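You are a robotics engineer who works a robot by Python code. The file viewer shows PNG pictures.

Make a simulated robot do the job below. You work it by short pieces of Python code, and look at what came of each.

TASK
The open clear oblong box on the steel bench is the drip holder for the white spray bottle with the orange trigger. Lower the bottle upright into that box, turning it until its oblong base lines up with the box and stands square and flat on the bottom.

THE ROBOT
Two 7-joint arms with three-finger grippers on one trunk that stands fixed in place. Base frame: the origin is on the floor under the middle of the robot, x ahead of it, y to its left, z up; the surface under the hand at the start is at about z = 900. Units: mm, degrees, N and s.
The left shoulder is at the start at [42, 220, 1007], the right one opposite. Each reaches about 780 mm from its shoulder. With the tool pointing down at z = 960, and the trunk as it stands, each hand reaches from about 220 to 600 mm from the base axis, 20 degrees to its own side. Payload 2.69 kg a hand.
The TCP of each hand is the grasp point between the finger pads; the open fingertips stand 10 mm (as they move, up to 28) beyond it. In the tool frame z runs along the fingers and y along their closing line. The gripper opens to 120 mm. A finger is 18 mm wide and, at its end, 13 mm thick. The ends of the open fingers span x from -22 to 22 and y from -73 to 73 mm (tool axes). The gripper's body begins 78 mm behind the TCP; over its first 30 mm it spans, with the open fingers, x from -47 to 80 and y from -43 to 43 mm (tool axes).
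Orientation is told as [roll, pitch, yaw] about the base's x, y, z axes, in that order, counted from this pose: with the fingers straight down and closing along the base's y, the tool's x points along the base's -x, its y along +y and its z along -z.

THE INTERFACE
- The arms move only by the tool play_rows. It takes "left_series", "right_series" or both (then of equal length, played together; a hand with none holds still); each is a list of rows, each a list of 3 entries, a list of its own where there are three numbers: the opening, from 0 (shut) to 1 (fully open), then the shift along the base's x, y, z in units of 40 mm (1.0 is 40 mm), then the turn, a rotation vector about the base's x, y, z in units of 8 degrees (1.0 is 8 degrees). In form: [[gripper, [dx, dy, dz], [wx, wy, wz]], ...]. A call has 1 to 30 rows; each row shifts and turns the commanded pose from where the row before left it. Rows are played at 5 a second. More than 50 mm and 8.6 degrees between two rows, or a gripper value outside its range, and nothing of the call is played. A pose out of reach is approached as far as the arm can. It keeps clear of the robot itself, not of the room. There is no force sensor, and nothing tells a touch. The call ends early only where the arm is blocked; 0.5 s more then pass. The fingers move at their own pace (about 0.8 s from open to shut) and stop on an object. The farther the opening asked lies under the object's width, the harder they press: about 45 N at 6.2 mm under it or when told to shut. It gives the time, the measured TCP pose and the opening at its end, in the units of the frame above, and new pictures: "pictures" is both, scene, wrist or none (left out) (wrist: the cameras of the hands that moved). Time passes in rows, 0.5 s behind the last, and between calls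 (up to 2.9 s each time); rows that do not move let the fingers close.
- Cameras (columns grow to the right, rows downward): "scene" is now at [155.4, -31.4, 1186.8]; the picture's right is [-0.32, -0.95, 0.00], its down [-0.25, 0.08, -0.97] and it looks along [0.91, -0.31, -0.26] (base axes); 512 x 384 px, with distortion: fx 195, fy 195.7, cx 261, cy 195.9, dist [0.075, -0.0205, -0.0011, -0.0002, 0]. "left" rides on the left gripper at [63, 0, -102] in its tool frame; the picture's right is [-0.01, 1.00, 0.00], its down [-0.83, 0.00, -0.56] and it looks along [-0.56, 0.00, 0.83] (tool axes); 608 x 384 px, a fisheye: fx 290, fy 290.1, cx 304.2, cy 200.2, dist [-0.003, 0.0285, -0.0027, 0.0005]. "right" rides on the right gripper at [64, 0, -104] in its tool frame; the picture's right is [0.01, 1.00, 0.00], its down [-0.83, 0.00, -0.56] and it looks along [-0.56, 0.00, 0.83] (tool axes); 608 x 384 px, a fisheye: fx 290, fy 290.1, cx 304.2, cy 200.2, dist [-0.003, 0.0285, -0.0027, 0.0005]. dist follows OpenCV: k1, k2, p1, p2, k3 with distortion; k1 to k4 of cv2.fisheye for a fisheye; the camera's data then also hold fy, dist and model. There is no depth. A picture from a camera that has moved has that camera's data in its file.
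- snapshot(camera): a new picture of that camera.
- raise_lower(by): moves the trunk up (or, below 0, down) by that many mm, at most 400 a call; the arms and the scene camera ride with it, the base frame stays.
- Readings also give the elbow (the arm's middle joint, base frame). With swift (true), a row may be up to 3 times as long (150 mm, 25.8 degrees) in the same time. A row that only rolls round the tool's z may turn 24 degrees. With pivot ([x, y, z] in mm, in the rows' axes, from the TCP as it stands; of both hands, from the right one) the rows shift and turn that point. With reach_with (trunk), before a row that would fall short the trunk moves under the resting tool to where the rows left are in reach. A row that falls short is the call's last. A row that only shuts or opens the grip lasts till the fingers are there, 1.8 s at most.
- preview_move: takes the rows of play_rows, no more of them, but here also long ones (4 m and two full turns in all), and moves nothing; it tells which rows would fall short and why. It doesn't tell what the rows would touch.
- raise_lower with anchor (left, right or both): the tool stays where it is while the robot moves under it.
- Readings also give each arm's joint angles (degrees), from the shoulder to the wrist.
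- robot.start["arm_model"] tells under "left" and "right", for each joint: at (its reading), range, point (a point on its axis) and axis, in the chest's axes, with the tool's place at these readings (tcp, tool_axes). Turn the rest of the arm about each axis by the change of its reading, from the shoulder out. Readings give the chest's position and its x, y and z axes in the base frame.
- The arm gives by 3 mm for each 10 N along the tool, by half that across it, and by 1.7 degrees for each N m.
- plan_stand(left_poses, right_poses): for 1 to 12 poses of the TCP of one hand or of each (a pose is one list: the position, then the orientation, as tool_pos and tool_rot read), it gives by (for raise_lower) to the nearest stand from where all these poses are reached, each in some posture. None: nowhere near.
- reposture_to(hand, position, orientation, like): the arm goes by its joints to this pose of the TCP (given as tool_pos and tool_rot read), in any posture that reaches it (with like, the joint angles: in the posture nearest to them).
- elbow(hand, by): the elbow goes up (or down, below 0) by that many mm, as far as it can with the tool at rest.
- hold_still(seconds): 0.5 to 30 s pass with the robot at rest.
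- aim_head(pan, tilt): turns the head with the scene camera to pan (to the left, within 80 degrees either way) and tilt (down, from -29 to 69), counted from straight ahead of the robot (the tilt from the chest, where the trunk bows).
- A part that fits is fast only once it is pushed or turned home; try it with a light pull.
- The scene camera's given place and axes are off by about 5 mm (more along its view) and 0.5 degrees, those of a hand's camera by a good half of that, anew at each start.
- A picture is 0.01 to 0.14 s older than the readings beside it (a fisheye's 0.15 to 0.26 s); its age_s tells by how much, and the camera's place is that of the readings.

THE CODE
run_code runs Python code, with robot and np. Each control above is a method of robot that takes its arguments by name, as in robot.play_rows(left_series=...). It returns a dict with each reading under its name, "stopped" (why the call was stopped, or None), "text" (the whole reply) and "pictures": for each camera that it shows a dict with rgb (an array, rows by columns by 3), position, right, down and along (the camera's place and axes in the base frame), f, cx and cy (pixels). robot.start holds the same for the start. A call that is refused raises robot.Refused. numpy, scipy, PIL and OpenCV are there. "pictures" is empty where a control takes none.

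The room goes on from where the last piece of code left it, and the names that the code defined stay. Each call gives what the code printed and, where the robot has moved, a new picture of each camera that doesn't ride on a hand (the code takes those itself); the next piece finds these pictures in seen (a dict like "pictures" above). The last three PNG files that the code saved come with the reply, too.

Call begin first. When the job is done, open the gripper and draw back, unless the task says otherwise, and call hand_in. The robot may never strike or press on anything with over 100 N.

Request:
begin()

```text
The code runs in /workdir/runs/start0.
time_s: 0.0
left_tool_pos: [343.5, 4.7, 1105.6]
left_tool_rot: [0.0, -0.2, 0.0]
left_grip_width: 119.9
left_joint angles: [169.6, 6.5, 72.5, 71.6, -33.6, -101.3, 61.8]
left_elbow: [207.7, 225.7, 1248.2]
right_tool_pos: [361.3, -308.0, 1151.0]
right_tool_rot: [0.1, 0.0, 0.0]
right_grip_width: 120.2
right_joint angles: [169.6, -22.0, -74.2, 69.9, 41.6, -114.7, -51.3]
right_elbow: [199.5, -136.7, 1240.3]
trunk travel left (down, up): [-375.0, 63.0]
chest position: [24.2, -0.8, 1015.3]
chest axes: [[0.9264, 0.0004, -0.3764], [-0.0004, 1.0, 0.0], [0.3764, 0.0002, 0.9264]]
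head pan, tilt: [-19.0, 15.1]
at 0 s; pictures: scene
```

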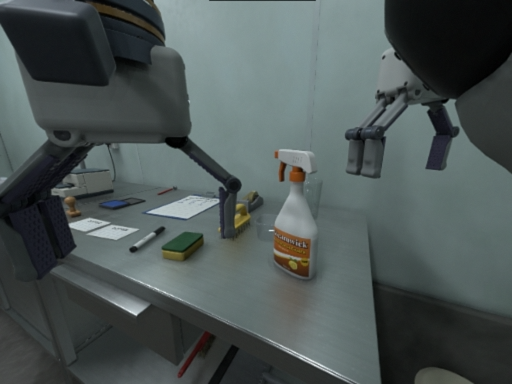

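```python
import numpy as np, cv2
from PIL import Image
print(robot.start.keys())
print(robot.start['arm_model'])
def save(p,name,scale=2):
    im=Image.fromarray(p['rgb']); im=im.resize((int(im.width*scale),int(im.height*scale)),Image.LANCZOS); im.save(name)
S={}
for c in ['scene','left','right']:
    r=robot.snapshot(camera=c)
    p=r['pictures'][c]; S[c]=p
    print({k:v for k,v in p.items() if k!='rgb'})
    save(p,c+'.png')
```

```text
dict_keys(['stopped', 'text', 'time_s', 'left_tool_pos', 'left_tool_rot', 'left_grip_width', 'left_joint angles', 'left_elbow', 'right_tool_pos', 'right_tool_rot', 'right_grip_width', 'right_joint angles', 'right_elbow', 'trunk travel left (down, up)', 'chest position', 'chest axes', 'head pan, tilt', 'pictures', 'arm_model'])
{'left': {'at': [169.6, 6.51, 72.52, 71.6, -33.59, -101.33, 61.76], 'range': [[-66.0, 170.0], [-23.0, 147.0], [-147.0, 147.0], [2.0, 144.0], [-164.0, 164.0], [-115.0, 115.0], [-172.0, 172.0]], 'point': [[20.0, 154.2, 0.0], [20.0, 220.2, 0.0], [35.7, 230.1, 85.4], [81.2, 226.4, 286.0], [113.8, 163.6, 342.6], [178.7, 5.8, 408.0], [199.5, 5.8, 357.1]], 'axis': [[0.0, -1.0, 0.0], [-0.9836, 0.0, 0.1806], [-0.1794, -0.1133, -0.9772], [0.932, 0.2985, -0.2057], [-0.3556, 0.8634, -0.3579], [-0.8155, -0.4737, -0.3326], [-0.3779, 0.0006, 0.9258]], 'slides': [False, False, False, False, False, False, False], 'tcp': [262.0, 5.7, 204.0], 'tool_axes': [[-0.9258, -0.0006, -0.3779], [-0.0003, 1.0, -0.0008], [0.3779, -0.0006, -0.9258]]}, 'right': {'at': [169.6, -21.98, -74.2, 69.85, 41.58, -114.65, -51.27], 'range': [[-66.0, 170.0], [-23.0, 147.0], [-147.0, 147.0], [2.0, 144.0], [-164.0, 164.0], [-115.0, 115.0], [-172.0, 172.0]], 'point': [[20.0, -154.2, 0.0], [20.0, -220.2, 0.0], [34.6, -187.5, 79.7], [78.2, -136.5, 274.2], [111.2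, -178.8, 347.2], [178.9, -308.3, 456.9], [199.6, -308.3, 406.0]], 'axis': [[0.0, -1.0, 0.0], [0.9836, 0.0, -0.1806], [0.1675, 0.3743, 0.9121], [0.928, 0.2524, -0.274], [0.3701, -0.7087, 0.6006], [-0.7224, -0.626, -0.2936], [0.3765, 0.0, -0.9264]], 'slides': [False, False, False, False, False, False, False], 'tcp': [261.8, -308.4, 252.7], 'tool_axes': [[-0.9264, -0.0004, -0.3765], [-0.0004, 1.0, -0.0002], [0.3765, 0.0, -0.9264]]}}
{'position': array([ 155.4,  -31.4, 1186.8]), 'right': array([-0.3246, -0.9458,  0.    ]), 'down': array([-0.2467,  0.0847, -0.9654]), 'along': array([ 0.9131, -0.3134, -0.2609]), 'f': 195.0, 'cx': 261.0, 'cy': 195.9, 'fy': 195.7, 'dist': array([ 0.075 , -0.0205, -0.0011, -0.0002,  0.    ]), 'model': 'radial', 'age_s': 0.047}
{'position': array([ 282. ,    6.5, 1208.1]), 'right': array([3.1e-03, 1.0e+00, 4.0e-04]), 'down': array([ 0.8306, -0.0028,  0.5569]), 'along': array([ 0.5569, -0.0014, -0.8306]), 'f': 290.0, 'cx': 304.2, 'cy': 200.2, 'fy': 290.1, 'dist': array([-0.003 ,  0.0285, -0.0027,  0.0005]), 'model': 'fisheye', 'age_s': 0.214}
{'position': array([ 298. , -308.2, 1254.2]), 'right': array([-5.7e-03,  1.0e+00, -4.0e-04]), 'down': array([0.8308, 0.005 , 0.5567]), 'along': array([ 0.5566,  0.0028, -0.8308]), 'f': 290.0, 'cx': 304.2, 'cy': 200.2, 'fy': 290.1, 'dist': array([-0.003 ,  0.0285, -0.0027,  0.0005]), 'model': 'fisheye', 'age_s': 0.227}
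at 0 s; pictures: scene.png, left.png, right.png
```

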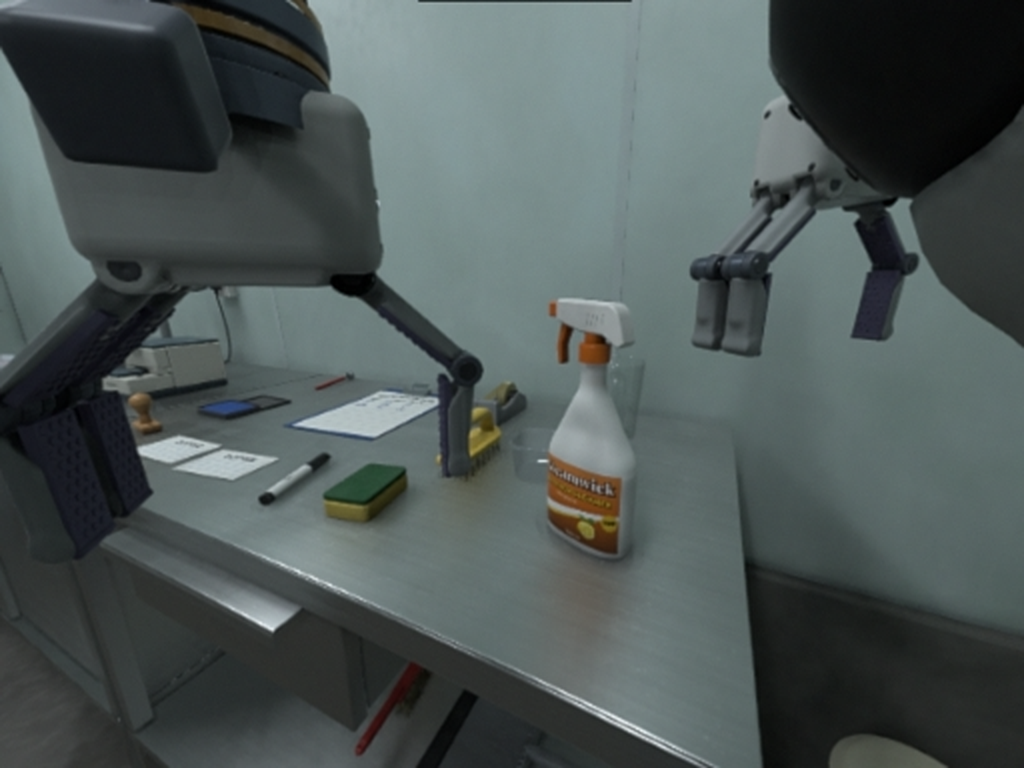

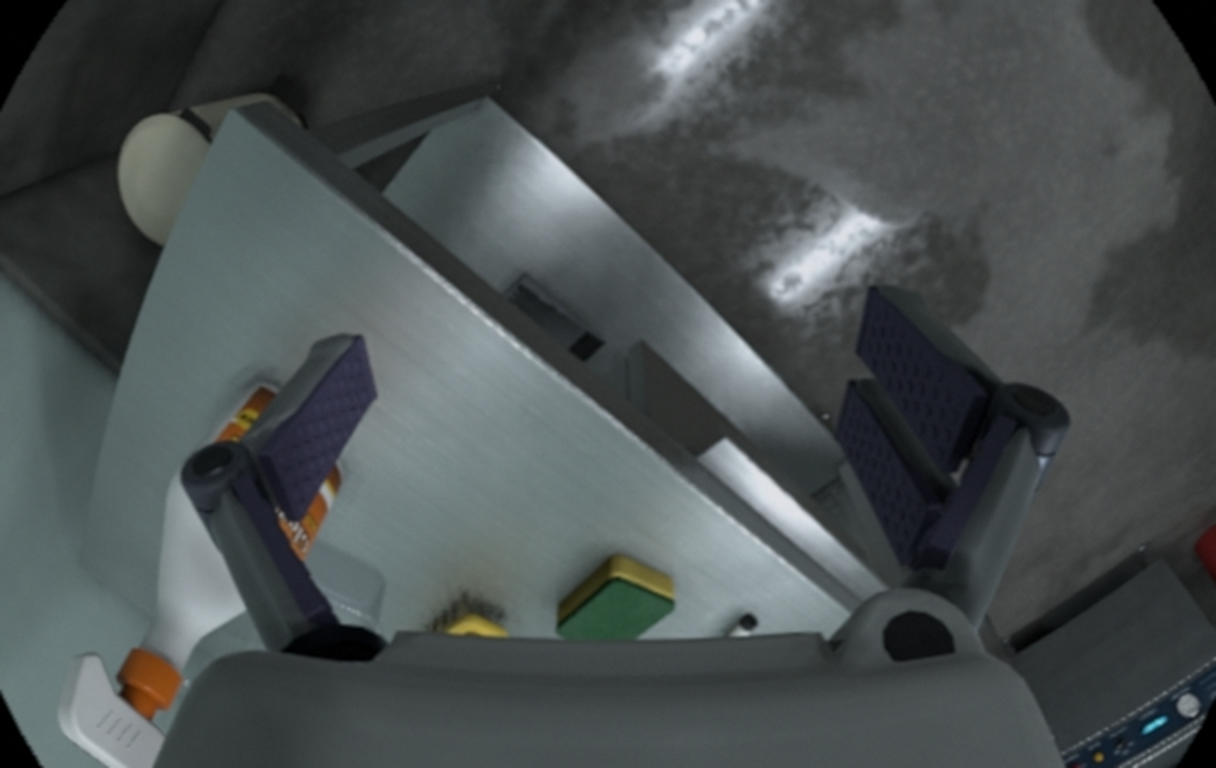

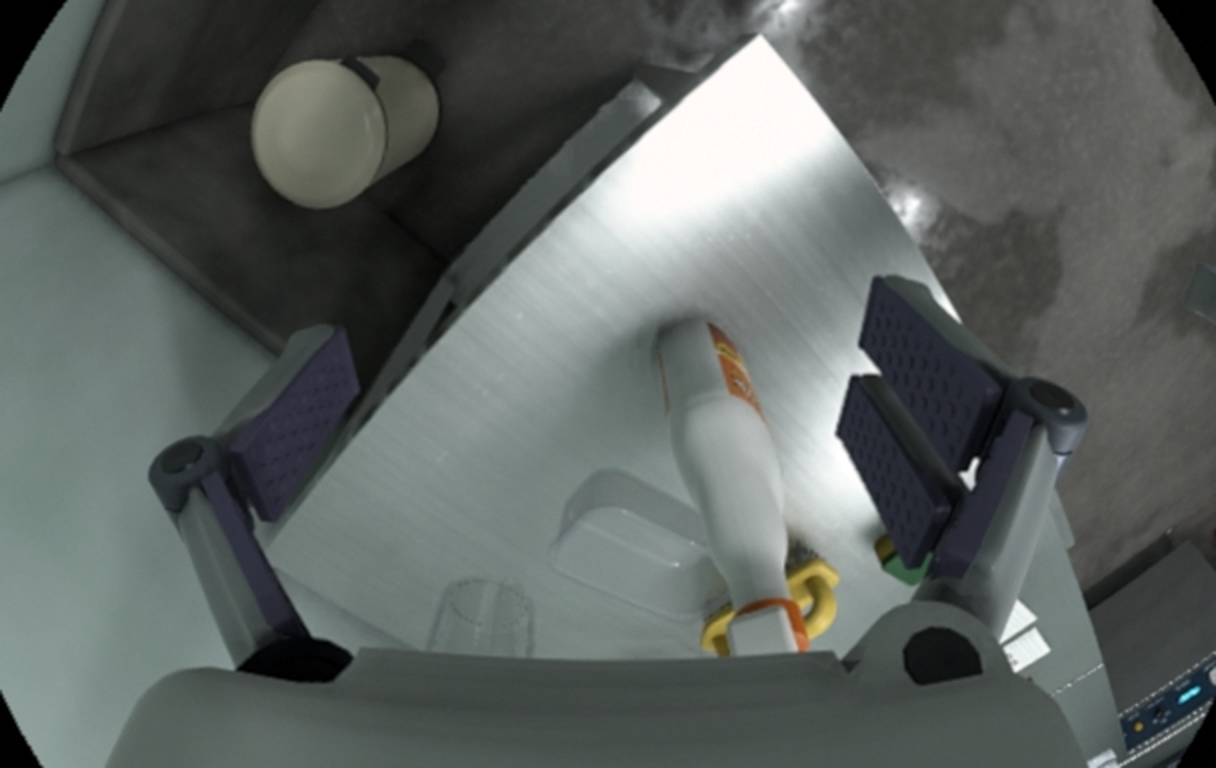

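```python
from scipy.spatial.transform import Rotation as Rot
def K(p): return np.array([[p['f'],0,p['cx']],[0,p['fy'],p['cy']],[0,0,1.]])
def Rc(p):
    M=np.array([p['right'],p['down'],p['along']]).T
    u,s,vt=np.linalg.svd(M); return u@vt
def ray(p,uv):
    uv=np.array(uv,float).reshape(-1,1,2)
    if p['model']=='fisheye':
        x=(uv[:,0,0]-p['cx'])/p['f']; y=(uv[:,0,1]-p['cy'])/p['fy']
        rd=np.hypot(x,y); th=rd.copy(); k=p['dist']
        for i in range(20):
            f=th*(1+k[0]*th**2+k[1]*th**4+k[2]*th**6+k[3]*th**8)-rd
            df=1+3*k[0]*th**2+5*k[1]*th**4+7*k[2]*th**6+9*k[3]*th**8
            th-=f/df
        s=np.sin(th)/np.maximum(rd,1e-9)
        d=np.c_[x*s,y*s,np.cos(th)]
    else:
        n=cv2.undistortPointsIter(uv,K(p),np.array(p['dist']),None,None,(3,50,1e-9)).reshape(-1,2)
        d=np.c_[n,np.ones(len(n))]; d/=np.linalg.norm(d,axis=1)[:,None]
    return (d@Rc(p).T).squeeze()
def proj(p,P):
    P=np.array(P,float).reshape(-1,3); c=(P-p['position'])@Rc(p)
    if p['model']=='fisheye':
        r=np.hypot(c[:,0],c[:,1]); th=np.arctan2(r,c[:,2]); k=p['dist']
        td=th*(1+k[0]*th**2+k[1]*th**4+k[2]*th**6+k[3]*th**8)
        s=td/np.maximum(r,1e-9)
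        return np.c_[p['cx']+p['f']*c[:,0]*s,p['cy']+p['fy']*c[:,1]*s].squeeze()
    o,_=cv2.projectPoints(c,np.zeros(3),np.zeros(3),K(p),np.array(p['dist']))
    return o.reshape(-1,2).squeeze()
def onz(p,uv,z):
    d=ray(p,uv).reshape(-1,3); t=(z-p['position'][2])/d[:,2]
    return (p['position']+d*t[:,None]).squeeze()
def tri(obs):
    A=np.zeros((3,3));b=np.zeros(3)
    for p,uv in obs:
        d=ray(p,uv); M=np.eye(3)-np.outer(d,d); A+=M; b+=M@p['position']
    X=np.linalg.solve(A,b)
    return X,[np.round(proj(p,X)-np.array(uv),1) for p,uv in obs]
def h(uv,s=2): return (np.array(uv,float)+.5)/s-.5
def crop(p,x0,y0,x1,y1,s,name,pts=None,lines=None,gain=None):
    im=p['rgb'][y0:y1,x0:x1].astype(float)
    if gain:
        lo,hi=np.percentile(im,gain),np.percentile(im,100-gain); im=(im-lo)/(hi-lo)*255
    im=cv2.resize(np.clip(im,0,255).astype(np.uint8),None,fx=s,fy=s,interpolation=cv2.INTER_CUBIC)
    im=np.ascontiguousarray(im)
    def T(q): return (np.array(q).reshape(-1,2)-[x0,y0]+.5)*s-.5
    if pts is not None:
        for q in T(pts): cv2.circle(im,(int(round(q[0])),int(round(q[1]))),2,(255,0,0),-1)
    if lines is not None:
        for i,L in enumerate(lines):
            cv2.polylines(im,[np.round(T(L)*16).astype(np.int32)],False,[(255,0,0),(0,0,255),(0,200,0),(255,0,255)][i%4],1,cv2.LINE_AA,4)
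    step=20 if (x1-x0)>120 else 10
    for x in range((x0//step+1)*step,x1,step):
        X=int((x-x0+.5)*s); cv2.line(im,(X,0),(X,8),(255,255,0),1); cv2.putText(im,str(x),(X-12,20),0,0.4,(255,255,0),1)
    for y in range((y0//step+1)*step,y1,step):
        Y=int((y-y0+.5)*s); cv2.line(im,(0,Y),(8,Y),(255,255,0),1); cv2.putText(im,str(y),(10,Y+4),0,0.4,(255,255,0),1)
    Image.fromarray(im).save(name)
np.set_printoptions(precision=1,suppress=True)
print('corner',tri([(S['left'],h((232,110))),(S['right'],h((760,35)))]))
print('collar',tri([(S['left'],h((150,678))),(S['scene'],h((595,352)))]))
print('sponge',tri([(S['left'],h((612,578))),(S['scene'],h((367,505)))]))
print('base',onz(S['scene'],[h((618,560)),h((548,528))],900))
print('box',onz(S['right'],[h((605,470)),h((700,510))],900))
print('glass',onz(S['right'],[h((485,605))],900))
crop(S['scene'],220,130,360,300,6,'a.png',gain=0.5)
crop(S['right'],200,140,440,340,5,'b.png')
```

```text
corner (array([ 282.9, -217.9,  889.1]), [array([-0.8, -3.1]), array([0. , 3.2])])
collar (array([ 519.3, -234.1, 1114.4]), [array([-4.5,  3.4]), array([-1.5,  2.6])])
sponge (array([643.6,   8.8, 918.2]), [array([ 0.6, -0.2]), array([ 0.4, -0.2])])
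base [[ 468.9 -248.4  900. ]
 [ 545.8 -198.6  900. ]]
box [[ 602.1 -309.7  900. ]
 [ 647.9 -227.9  900. ]]
glass [ 791.3 -434.3  900. ]
at 0 s; pictures: a.png, b.png
```

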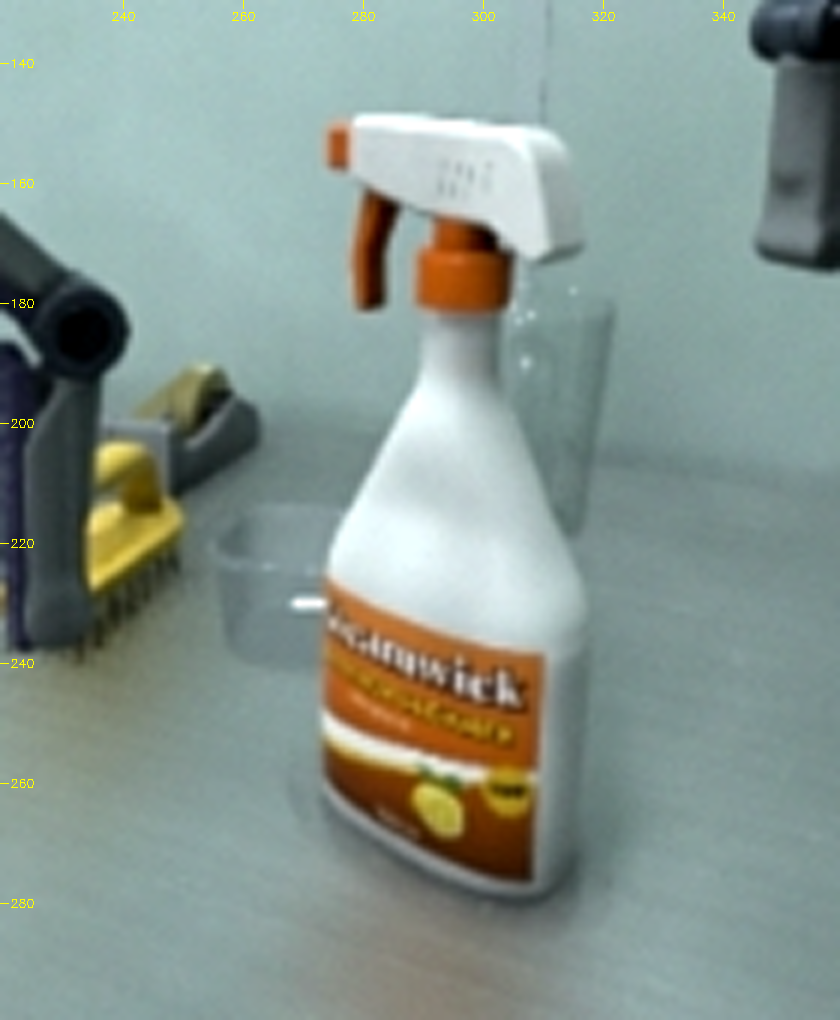

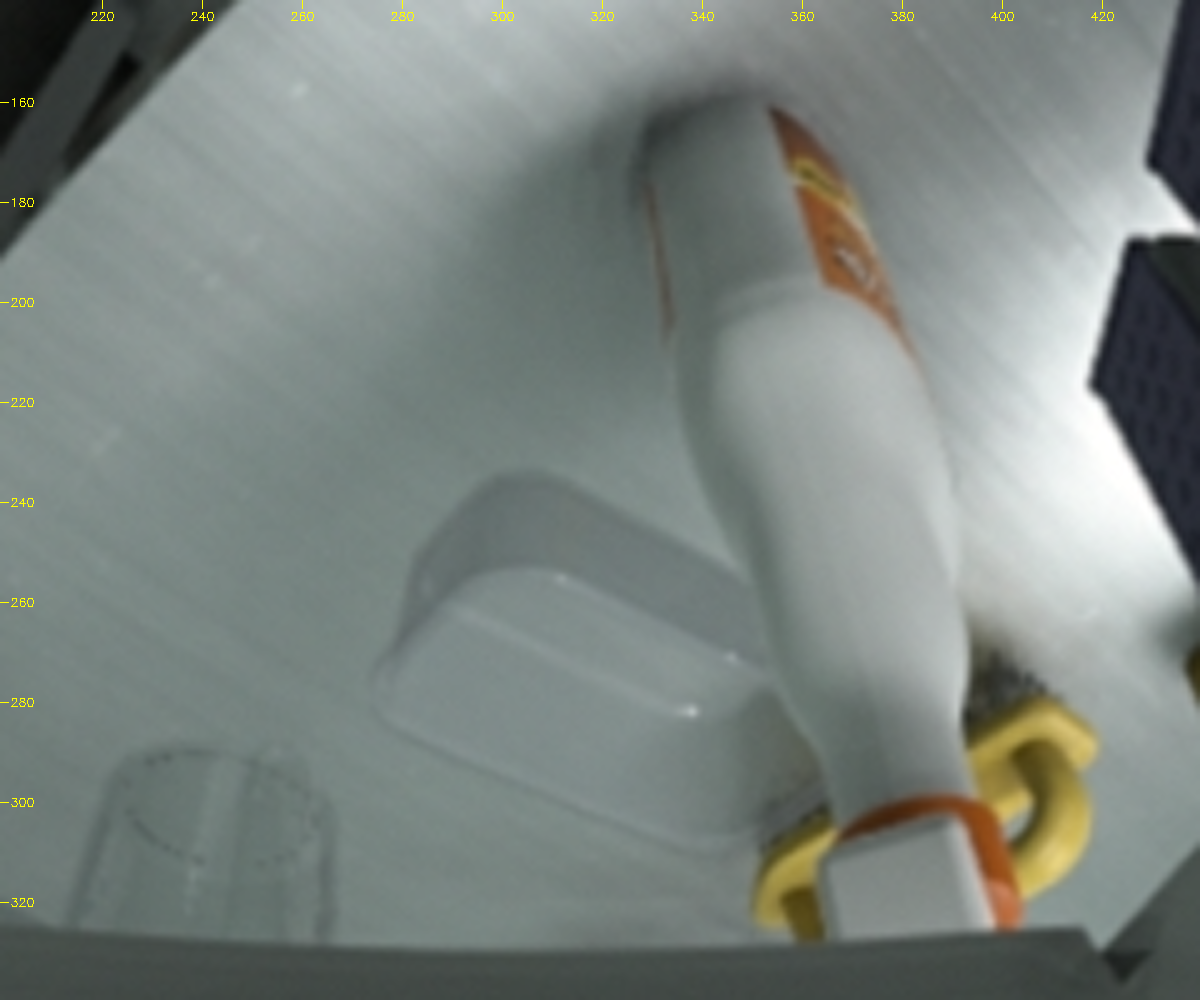

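```python
def ortho(p,z,x0,x1,y0,y1,s,name=None,gain=None,lines=None,step=50):
    # image up = +x, left = +y
    xs=np.arange(x1,x0,-1/s); ys=np.arange(y1,y0,-1/s)
    X,Y=np.meshgrid(xs,ys,indexing='ij'); P=np.c_[X.ravel(),Y.ravel(),np.full(X.size,z)]
    uv=proj(p,P).astype(np.float32); c=(P-p['position'])@Rc(p); uv[c[:,2]<0.2*np.linalg.norm(c,axis=1)]=-10
    im=cv2.remap(p['rgb'],uv[:,0].reshape(X.shape),uv[:,1].reshape(X.shape),cv2.INTER_CUBIC)
    if gain:
        lo,hi=np.percentile(im,gain),np.percentile(im,100-gain); im=np.clip((im.astype(float)-lo)/(hi-lo)*255,0,255).astype(np.uint8)
    im=np.ascontiguousarray(im)
    for x in range(int(np.ceil(x0/step)*step),int(x1),step):
        r=int((x1-x)*s); cv2.line(im,(0,r),(8,r),(255,255,0),1); cv2.putText(im,str(x),(10,r+4),0,0.4,(255,255,0),1)
        for y in range(int(np.ceil(y0/step)*step),int(y1),step):
            cv2.circle(im,(int((y1-y)*s),r),1,(255,255,0),-1)
    for y in range(int(np.ceil(y0/step)*step),int(y1),step):
        c=int((y1-y)*s); cv2.line(im,(c,0),(c,8),(255,255,0),1); cv2.putText(im,str(y),(c-14,20),0,0.4,(255,255,0),1)
    if lines is not None:
        for i,L in enumerate(lines):
            q=np.c_[(y1-L[:,1])*s,(x1-L[:,0])*s]
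            cv2.polylines(im,[np.round(q*16).astype(np.int32)],False,[(255,0,0),(0,0,255),(0,200,0)][i%3],1,cv2.LINE_AA,4)
    if name: Image.fromarray(im).save(name)
    return im
ortho(S['right'],900,200,1100,-700,200,1,'a.png',step=100)
ortho(S['scene'],900,200,1100,-700,200,1,'b.png',step=100)
R0=np.diag([-1.,1,-1])
def rpy2R(r): return Rot.from_euler('xyz',r,degrees=True).as_matrix()@R0
def R2rpy(R): return Rot.from_matrix(R@R0.T).as_euler('xyz',degrees=True)
st=dict(robot.start)
def upd(r):
    for k,v in r.items():
        if k not in('pictures',): st[k]=v
    return r
def pose(hd): return np.array(st[hd+'_tool_pos'],float),rpy2R(st[hd+'_tool_rot'])
def mkrows(p0,Ra,p1,Rb,g,mm=30,deg=6):
    dp=np.array(p1,float)-p0; w=Rot.from_matrix(Rb@Ra.T).as_rotvec(degrees=True)
    n=max(1,int(np.ceil(max(np.linalg.norm(dp)/mm,np.linalg.norm(w)/deg))))
    return [[g,(dp/n/40).tolist(),(w/n/8).tolist()] for i in range(n)]
def prev(hd,wps,g=1):
    p,R=pose(hd); rows=[]
    for p1,R1 in wps:
        rows+=mkrows(p,R,p1,R1,g,1000,170); p,R=np.array(p1,float),R1
    r=robot.preview_move(**{hd+'_series':rows}); return r['text']
def show(r,hd):
    print('stopped',r['stopped'],'t',r.get('time_s'),hd,r[hd+'_tool_pos'],r[hd+'_tool_rot'],'w',r[hd+'_grip_width'],'q',r[hd+'_joint angles'],'el',r[hd+'_elbow'],'chest',r['chest position'])
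def move(hd,wps,g,mm=30,deg=6,**kw):
    p,R=pose(hd); rows=[]
    for p1,R1 in wps:
        rows+=mkrows(p,R,p1,R1,g,mm,deg); p,R=np.array(p1,float),R1
    for i in range(0,len(rows),30):
        r=upd(robot.play_rows(**{hd+'_series':rows[i:i+30]},**kw))
        if r['stopped']: print(r['text']); break
    show(r,hd); return r
def snap(c):
    return robot.snapshot(camera=c)['pictures'][c]
def Rt(yaw,down,roll=0):
    # tool z points at heading yaw, 'down' degrees below horizontal; camera below/robot side for roll=0
    return Rot.from_euler('z',yaw,degrees=True).as_matrix()@Rot.from_euler('y',-(90-down),degrees=True).as_matrix()@R0@Rot.from_euler('z',roll,degrees=True).as_matrix()
print(np.round(Rt(0,0),2),np.round(Rt(0,0,180),2))
for y,d,ro,P in [(30,0,180,(510,-235,1000)),(58,0,180,(650,-270,1060)),(58,20,180,(650,-270,1060)),(-60,0,180,(510,-235,1000)),(-32,0,180,(650,-270,1060)),(-32,25,180,(650,-270,1060)),(30,0,0,(510,-235,1000)),(58,0,0,(650,-270,1060))]:
    r=robot.plan_stand(right_poses=[list(P)+R2rpy(Rt(y,d,ro)).tolist()]); print(y,d,ro,r['text'])
```

```text
[[-0.  0.  1.]
 [ 0.  1.  0.]
 [-1.  0. -0.]] [[ 0.  0.  1.]
 [ 0. -1.  0.]
 [ 1.  0. -0.]]
solution.py:74: UserWarning: Gimbal lock detected. Setting third angle to zero since it is not possible to uniquely determine all angles.
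30 0 180 by: 0.0
58 0 180 by: None
58 20 180 by: None
-60 0 180 by: None
-32 0 180 by: 0.0
-32 25 180 by: 0.0
30 0 0 by: 0.0
58 0 0 by: None
at 0 s; pictures: scene, a.png, b.png
```

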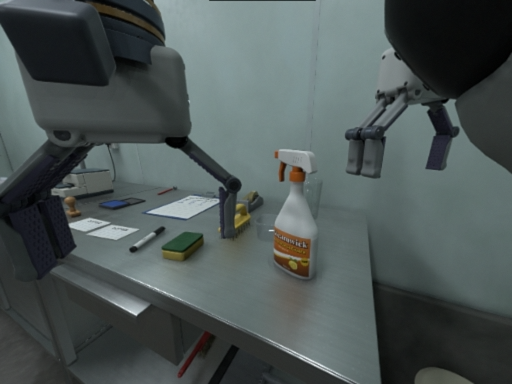

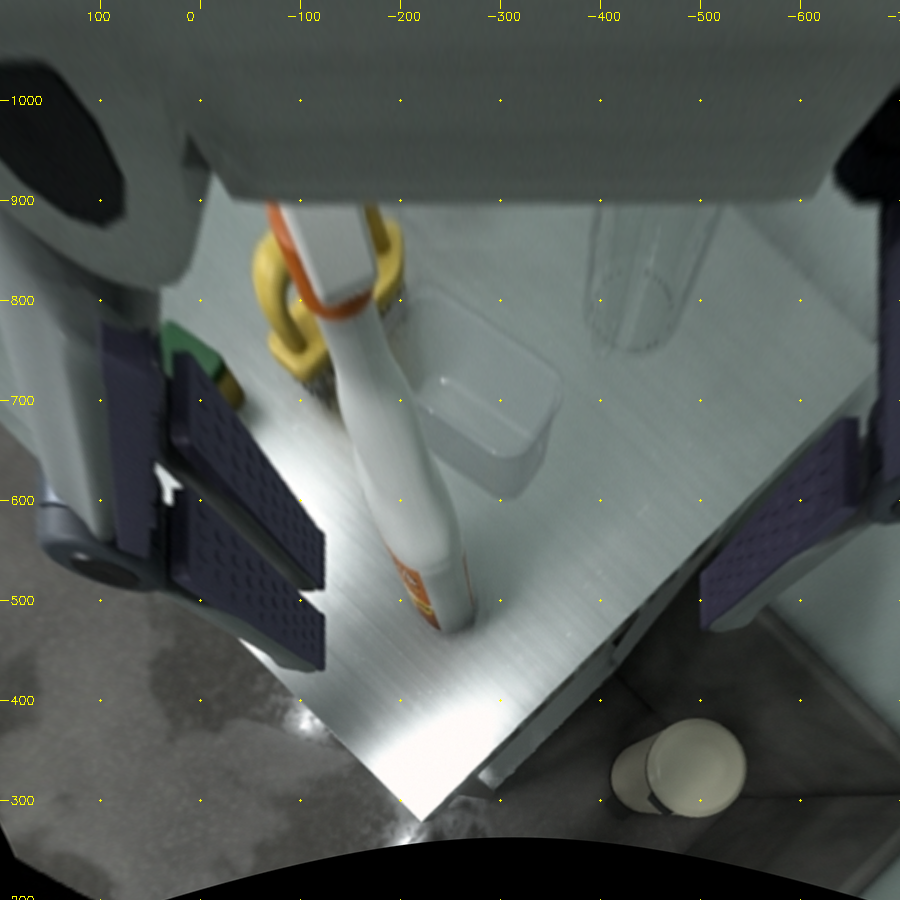

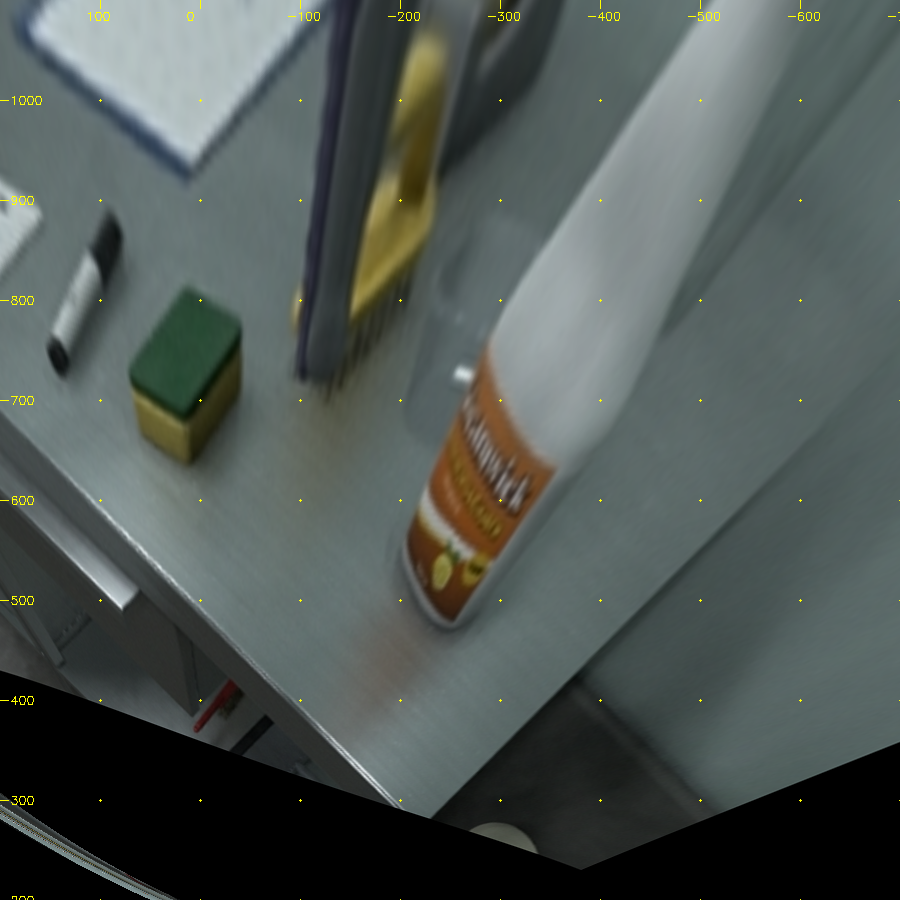

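```python
import warnings; warnings.filterwarnings('ignore')
import time
def PS(poses,hd='right'):
    r=robot.plan_stand(**{hd+'_poses':[list(map(float,P))+R2rpy(R).tolist() for P,R in poses]}); return r['text']
t=time.time()
for d in [0.1,15,30,45]:
  for ro in [0,180]:
    print('narrow',d,ro,PS([((515,-235,990),Rt(-65,d,ro))]),PS([((655,-265,1060),Rt(-32,d,ro))]),PS([((655,-265,990),Rt(-32,d,ro))]))
for d in [0.1,15,30]:
  for ro in [0,180]:
    print('wide',d,ro,PS([((515,-235,990),Rt(25,d,ro))]),PS([((645,-280,1060),Rt(58,d,ro))]),PS([((645,-280,990),Rt(58,d,ro))]))
print(time.time()-t)
print(prev('right',[((645,-280,1060),Rt(58,0.1,180))]))
print(prev('right',[((645,-280,1060),Rt(58,0.1,0))]))
```

```text
narrow 0.1 0 by: 0.0 by: 0.0 by: 0.0
narrow 0.1 180 by: None by: 0.0 by: 0.0
narrow 15 0 by: None by: 0.0 by: 0.0
narrow 15 180 by: None by: 0.0 by: 0.0
narrow 30 0 by: 0.0 by: 0.0 by: 0.0
narrow 30 180 by: 0.0 by: 0.0 by: 0.0
narrow 45 0 by: 0.0 by: 0.0 by: 0.0
narrow 45 180 by: 0.0 by: 0.0 by: 0.0
wide 0.1 0 by: 0.0 by: None by: -100.0
wide 0.1 180 by: 0.0 by: None by: -100.0
wide 15 0 by: 0.0 by: None by: None
wide 15 180 by: 0.0 by: None by: None
wide 30 0 by: 0.0 by: None by: None
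wide 30 180 by: 0.0 by: None by: None
2.5792298316955566
right hand would fall short: row 1 (row 1: joint 1, 6 at its end (1 is at the shoulder); short by 293.0 mm and 138.0 degrees; another posture of the arm reaches the last pose; with reach_with the robot looks for a place from which the rows are in reach)
every row is in reach
at 0 s; pictures: scene
```

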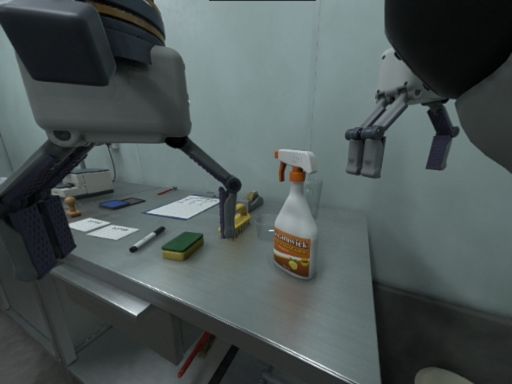

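```python
print(onz(S['right'],h((62,155)),0), onz(S['right'],h((105,10)),0))
print(prev('right',[((400,-400,1150),Rt(10,80)),((480,-420,1100),Rt(35,80)),((560,-430,1060),Rt(50,80)),((600,-420,1050),Rt(70,85))]))
```

```text
[  322.6 -1833.3     0. ] [  -12.5 -1551.4     0. ]
right hand would fall short: row 3, 4 (row 3: joint 6 at its end (1 is at the shoulder); short by 74.0 mm and 13.0 degrees; no clear posture reaches the last pose from here; with reach_with the robot looks for a place from which the rows are in reach)
at 0 s; pictures: scene
```

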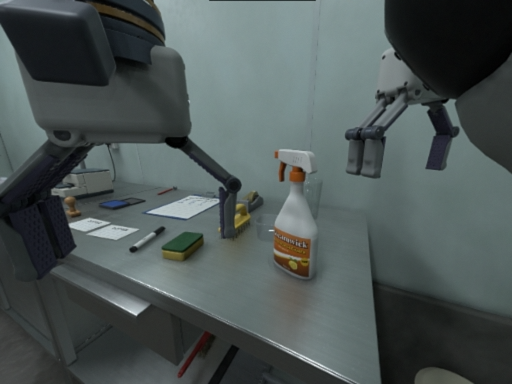

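```python
V=[S['right'],S['left'],S['scene']]
move('right',[((400,-400,1150),Rt(10,80))],1)
robot.hold_still(seconds=0.5)
p=snap('right'); V.append(p); save(p,'a.png')
move('right',[((480,-420,1100),Rt(35,80))],1)
robot.hold_still(seconds=0.5)
p=snap('right'); V.append(p); save(p,'b.png')
```

```text
stopped None t 1.4 right [399.8, -400.6, 1148.5] [0.3, -9.8, 9.9] w 120.2 q [168.7, -5.5, -72.6, 58.8, 45.2, -106.7, -61.7] el [208.8, -217.4, 1249.1] chest [24.0, 0.5, 1015.3]
stopped None t 3.3 right [479.3, -420.3, 1101.1] [-0.4, -10.3, 35.3] w 120.2 q [157.0, 10.5, -61.3, 31.0, 47.2, -108.0, -71.9] el [247.6, -299.0, 1197.6] chest [23.8, 0.4, 1015.3]
at 4 s; pictures: scene, a.png, b.png
```

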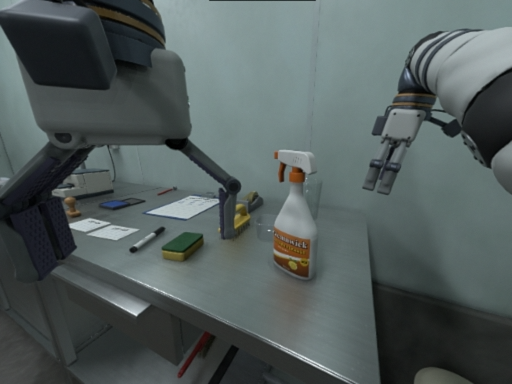

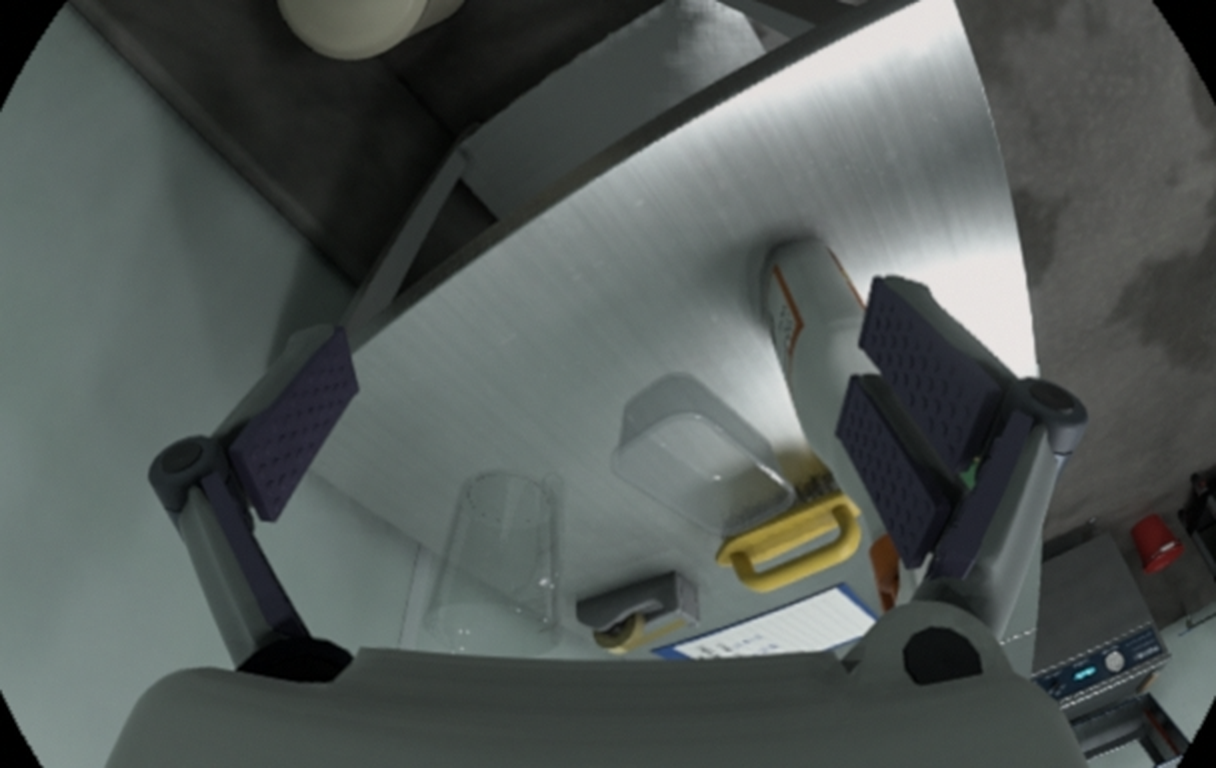

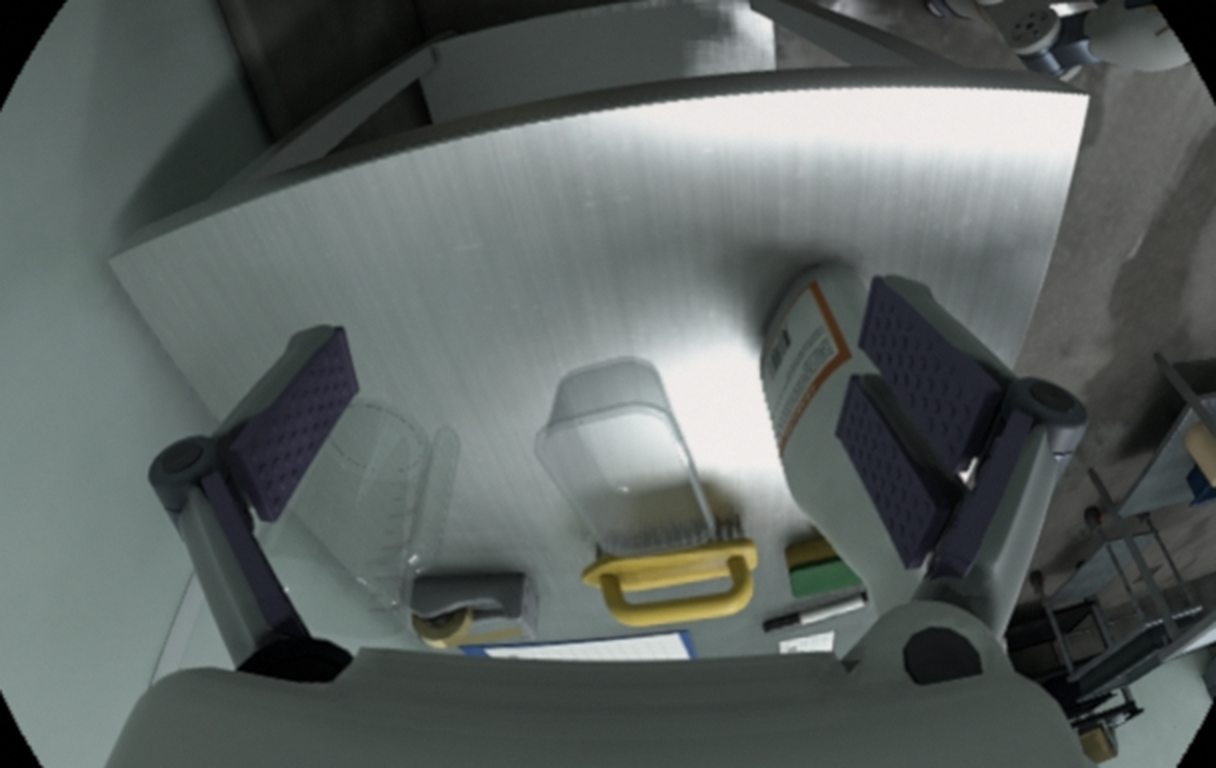

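```python
crop(V[3],290,170,420,285,8,'a.png',gain=0.5)
crop(V[4],255,165,385,290,8,'b.png',gain=0.5)
print(tri([(V[0],h((760,35))),(V[4],h((1088,95)))]))
print(tri([(V[0],h((266,555))),(V[4],h((110,261)))]))
print(tri([(V[0],h((760,35))),(V[4],h((1088,95))),(V[1],h((232,110)))]))
```

```text
(array([ 279.3, -220.7,  898.9]), [array([-0.1, -0.1]), array([-0. ,  0.1])])
(array([ 757.2, -691.6,  884.9]), [array([0.1, 0.3]), array([ 0.1, -0.4])])
(array([ 281.1, -217.3,  893.4]), [array([1.4, 1.8]), array([-2.7,  1.6]), array([-2.6, -4.2])])
at 4 s; pictures: a.png, b.png
```

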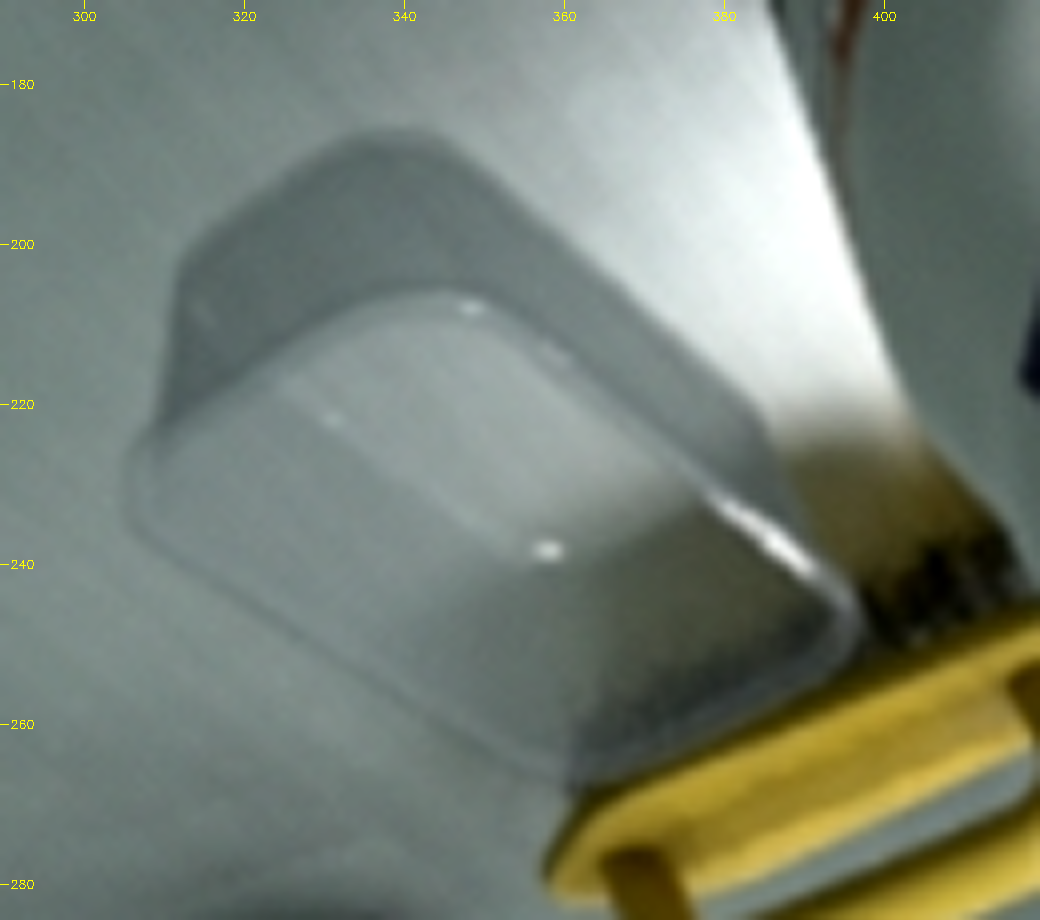

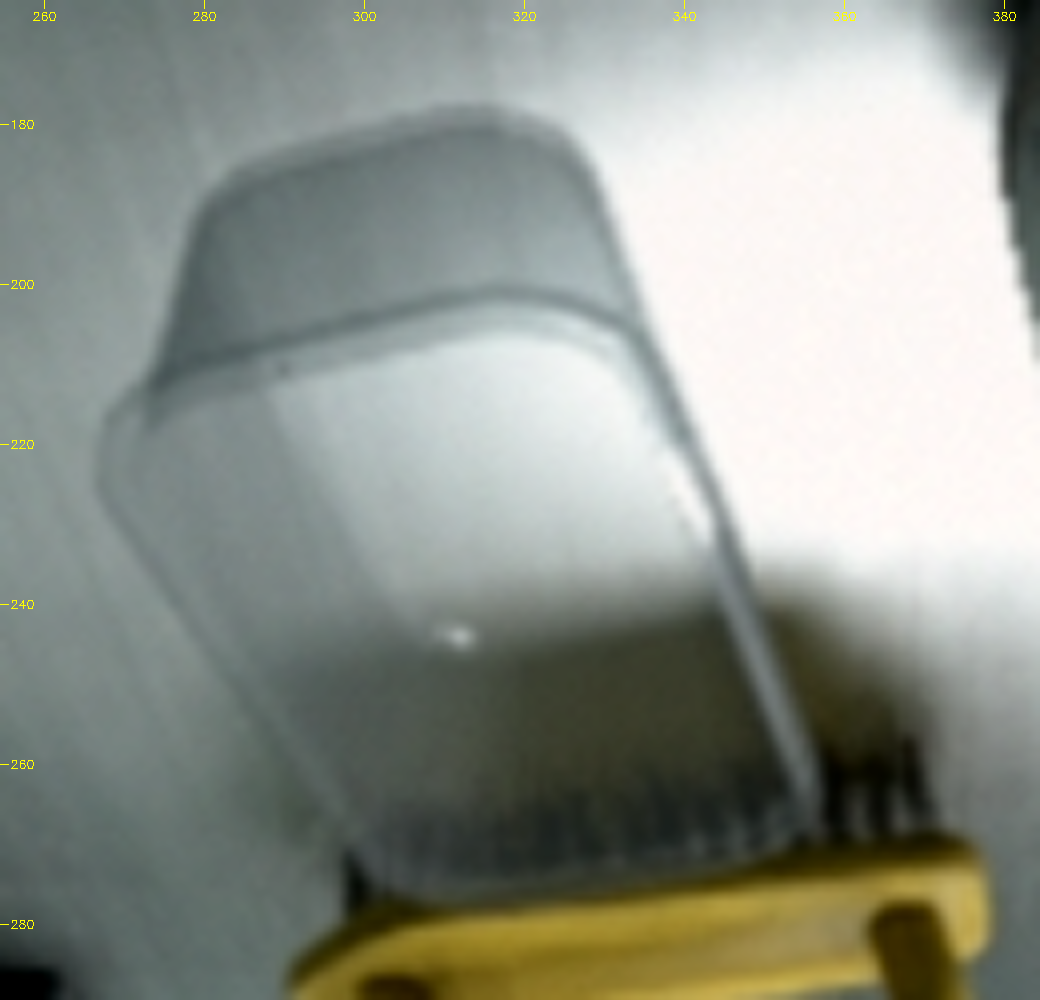

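```python
from scipy.optimize import least_squares
def cp(x0,y0,s,L): return (np.array(L,float)+.5)/s-.5+[x0,y0]
def rr_sd(P,cx,cy,th,a,b,r):
    t=np.radians(th); d=P[:,:2]-[cx,cy]; u=d@[np.cos(t),np.sin(t)]; v=d@[-np.sin(t),np.cos(t)]
    q=np.c_[abs(u)-(a-r),abs(v)-(b-r)]
    return np.linalg.norm(np.maximum(q,0),axis=1)+np.minimum(q.max(1),0)-r
def rr(cx,cy,th,a,b,r,z):
    pts=[]
    for i,(sx,sy) in enumerate([(1,1),(-1,1),(-1,-1),(1,-1)]):
        for an in np.linspace(i*90,i*90+90,10): pts.append([sx*(a-r)+r*np.cos(np.radians(an)),sy*(b-r)+r*np.sin(np.radians(an))])
    pts.append(pts[0]); pts=np.array(pts)
    pts=np.concatenate([np.linspace(pts[i],pts[i+1],5) for i in range(len(pts)-1)])
    t=np.radians(th); Rm=np.array([[np.cos(t),-np.sin(t)],[np.sin(t),np.cos(t)]])
    return np.c_[pts@Rm.T+[cx,cy],np.full(len(pts),z)]
rim=[(V[3],cp(290,170,8,[(125,470),(127,510),(160,553),(300,640),(420,715),(520,772),(860,630),(845,585),(780,525),(700,465),(600,375),(520,305),(450,286),(380,294),(300,335),(220,390)])),
     (V[4],cp(255,165,8,[(97,440),(98,490),(160,590),(250,720),(340,840),(820,800),(780,675),(720,520),(680,420),(635,330),(570,298),(500,288),(400,307),(300,334),(200,360),(120,395)])),
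     (V[0],cp(200,140,5,[(373,690),(385,720),(480,765),(600,815),(700,850),(420,622),(470,580),(530,566),(600,588),(700,635)]))]
bot=[(V[3],cp(290,170,8,[(185,255),(250,195),(330,143),(390,126),(450,140),(550,222),(650,312),(740,392)])),
     (V[4],cp(255,165,8,[(215,185),(270,152),(370,122),(460,103),(540,112),(595,165),(625,250)])),
     (V[0],cp(200,140,5,[(420,545),(460,500),(520,468),(580,485),(660,530),(730,570)]))]
def res(x):
    o=[rr_sd(onz(p,uv,x[6]),*x[:6]) for p,uv in rim]
    o+=[rr_sd(onz(p,uv,x[7]),x[0],x[1],x[2],x[3]-x[8],x[4]-x[8],x[5]-x[8]*0.5) for p,uv in bot]
    return np.concatenate(o)
f=least_squares(res,[655,-265,58,65,40,15,945,900,6]); print(f.x,np.std(f.fun)); bx=f.x
for i,(p,c) in enumerate([(V[3],(290,170,420,285)),(V[4],(255,165,385,290)),(V[2],(230,190,320,260))]):
    crop(p,*c,8,'abc'[i]+'.png',gain=0.5,lines=[proj(p,rr(*bx[:7])),proj(p,rr(bx[0],bx[1],bx[2],bx[3]-bx[8],bx[4]-bx[8],bx[5]-bx[8]*.5,bx[7]))])
```

```text
[ 661.5 -271.8   54.8   81.6   45.3   26.4  955.7  900.3    9.5] 0.9100173597071356
at 4 s; pictures: a.png, b.png, c.png
```

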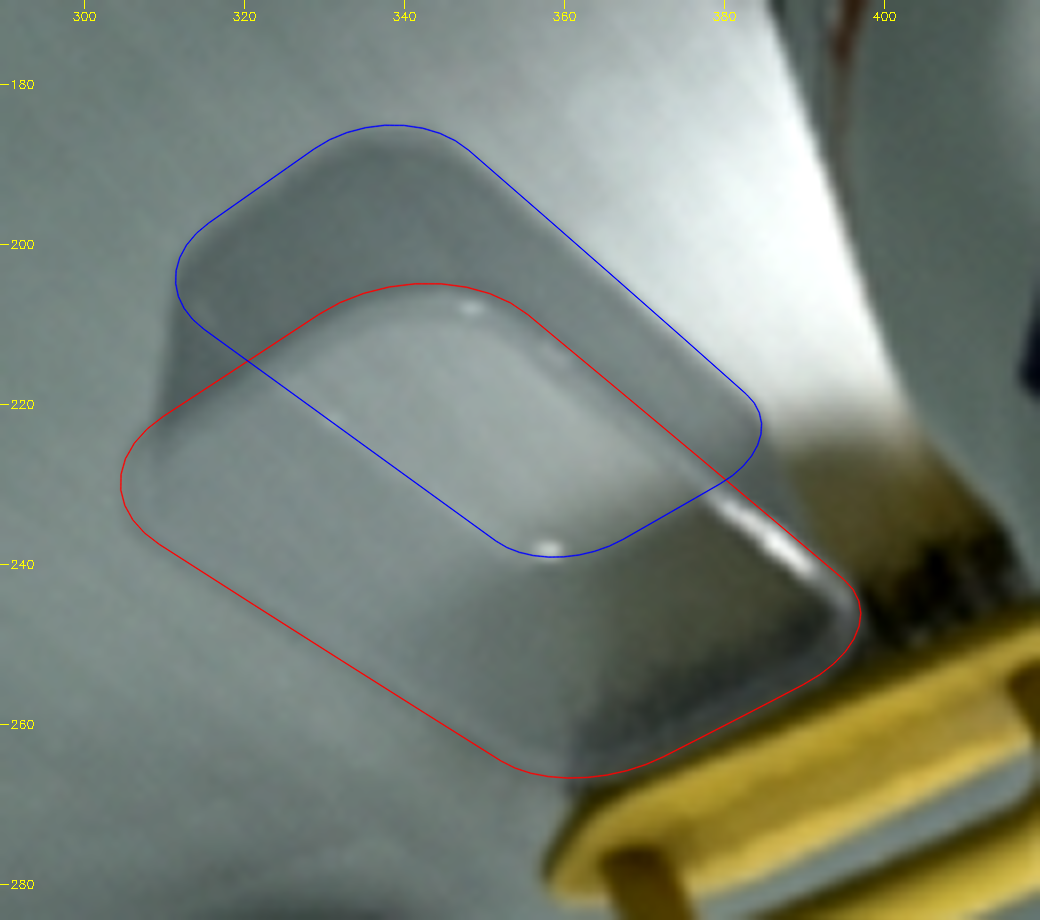

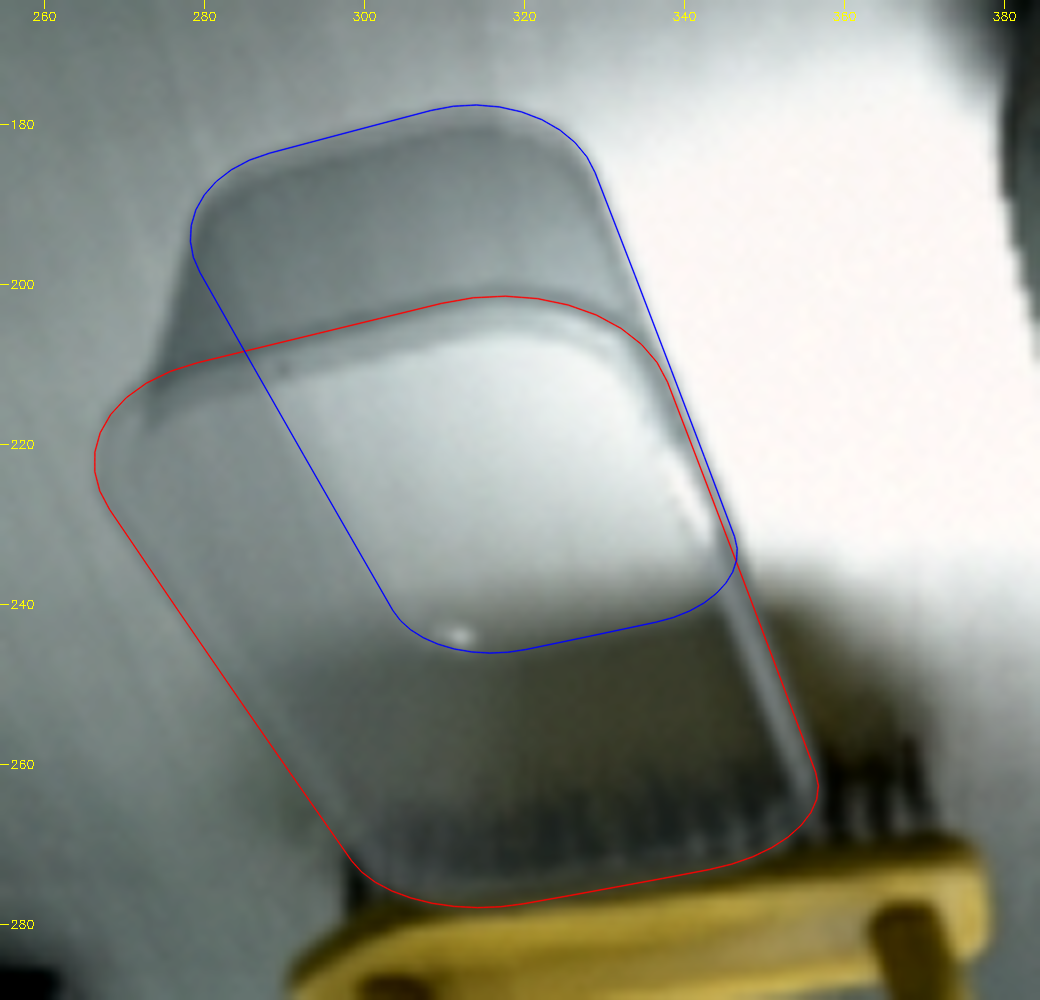

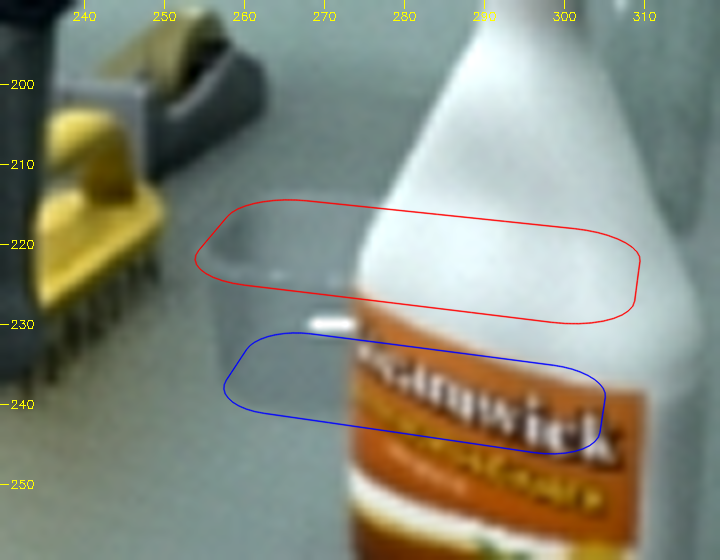

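```python
print(prev('right',[((440,-410,1080),Rt(60,70)),((370,-330,1080),Rt(35,65)),((350,-240,1080),Rt(5,65))]))
```

```text
every row is in reach
at 4 s; pictures: scene
```

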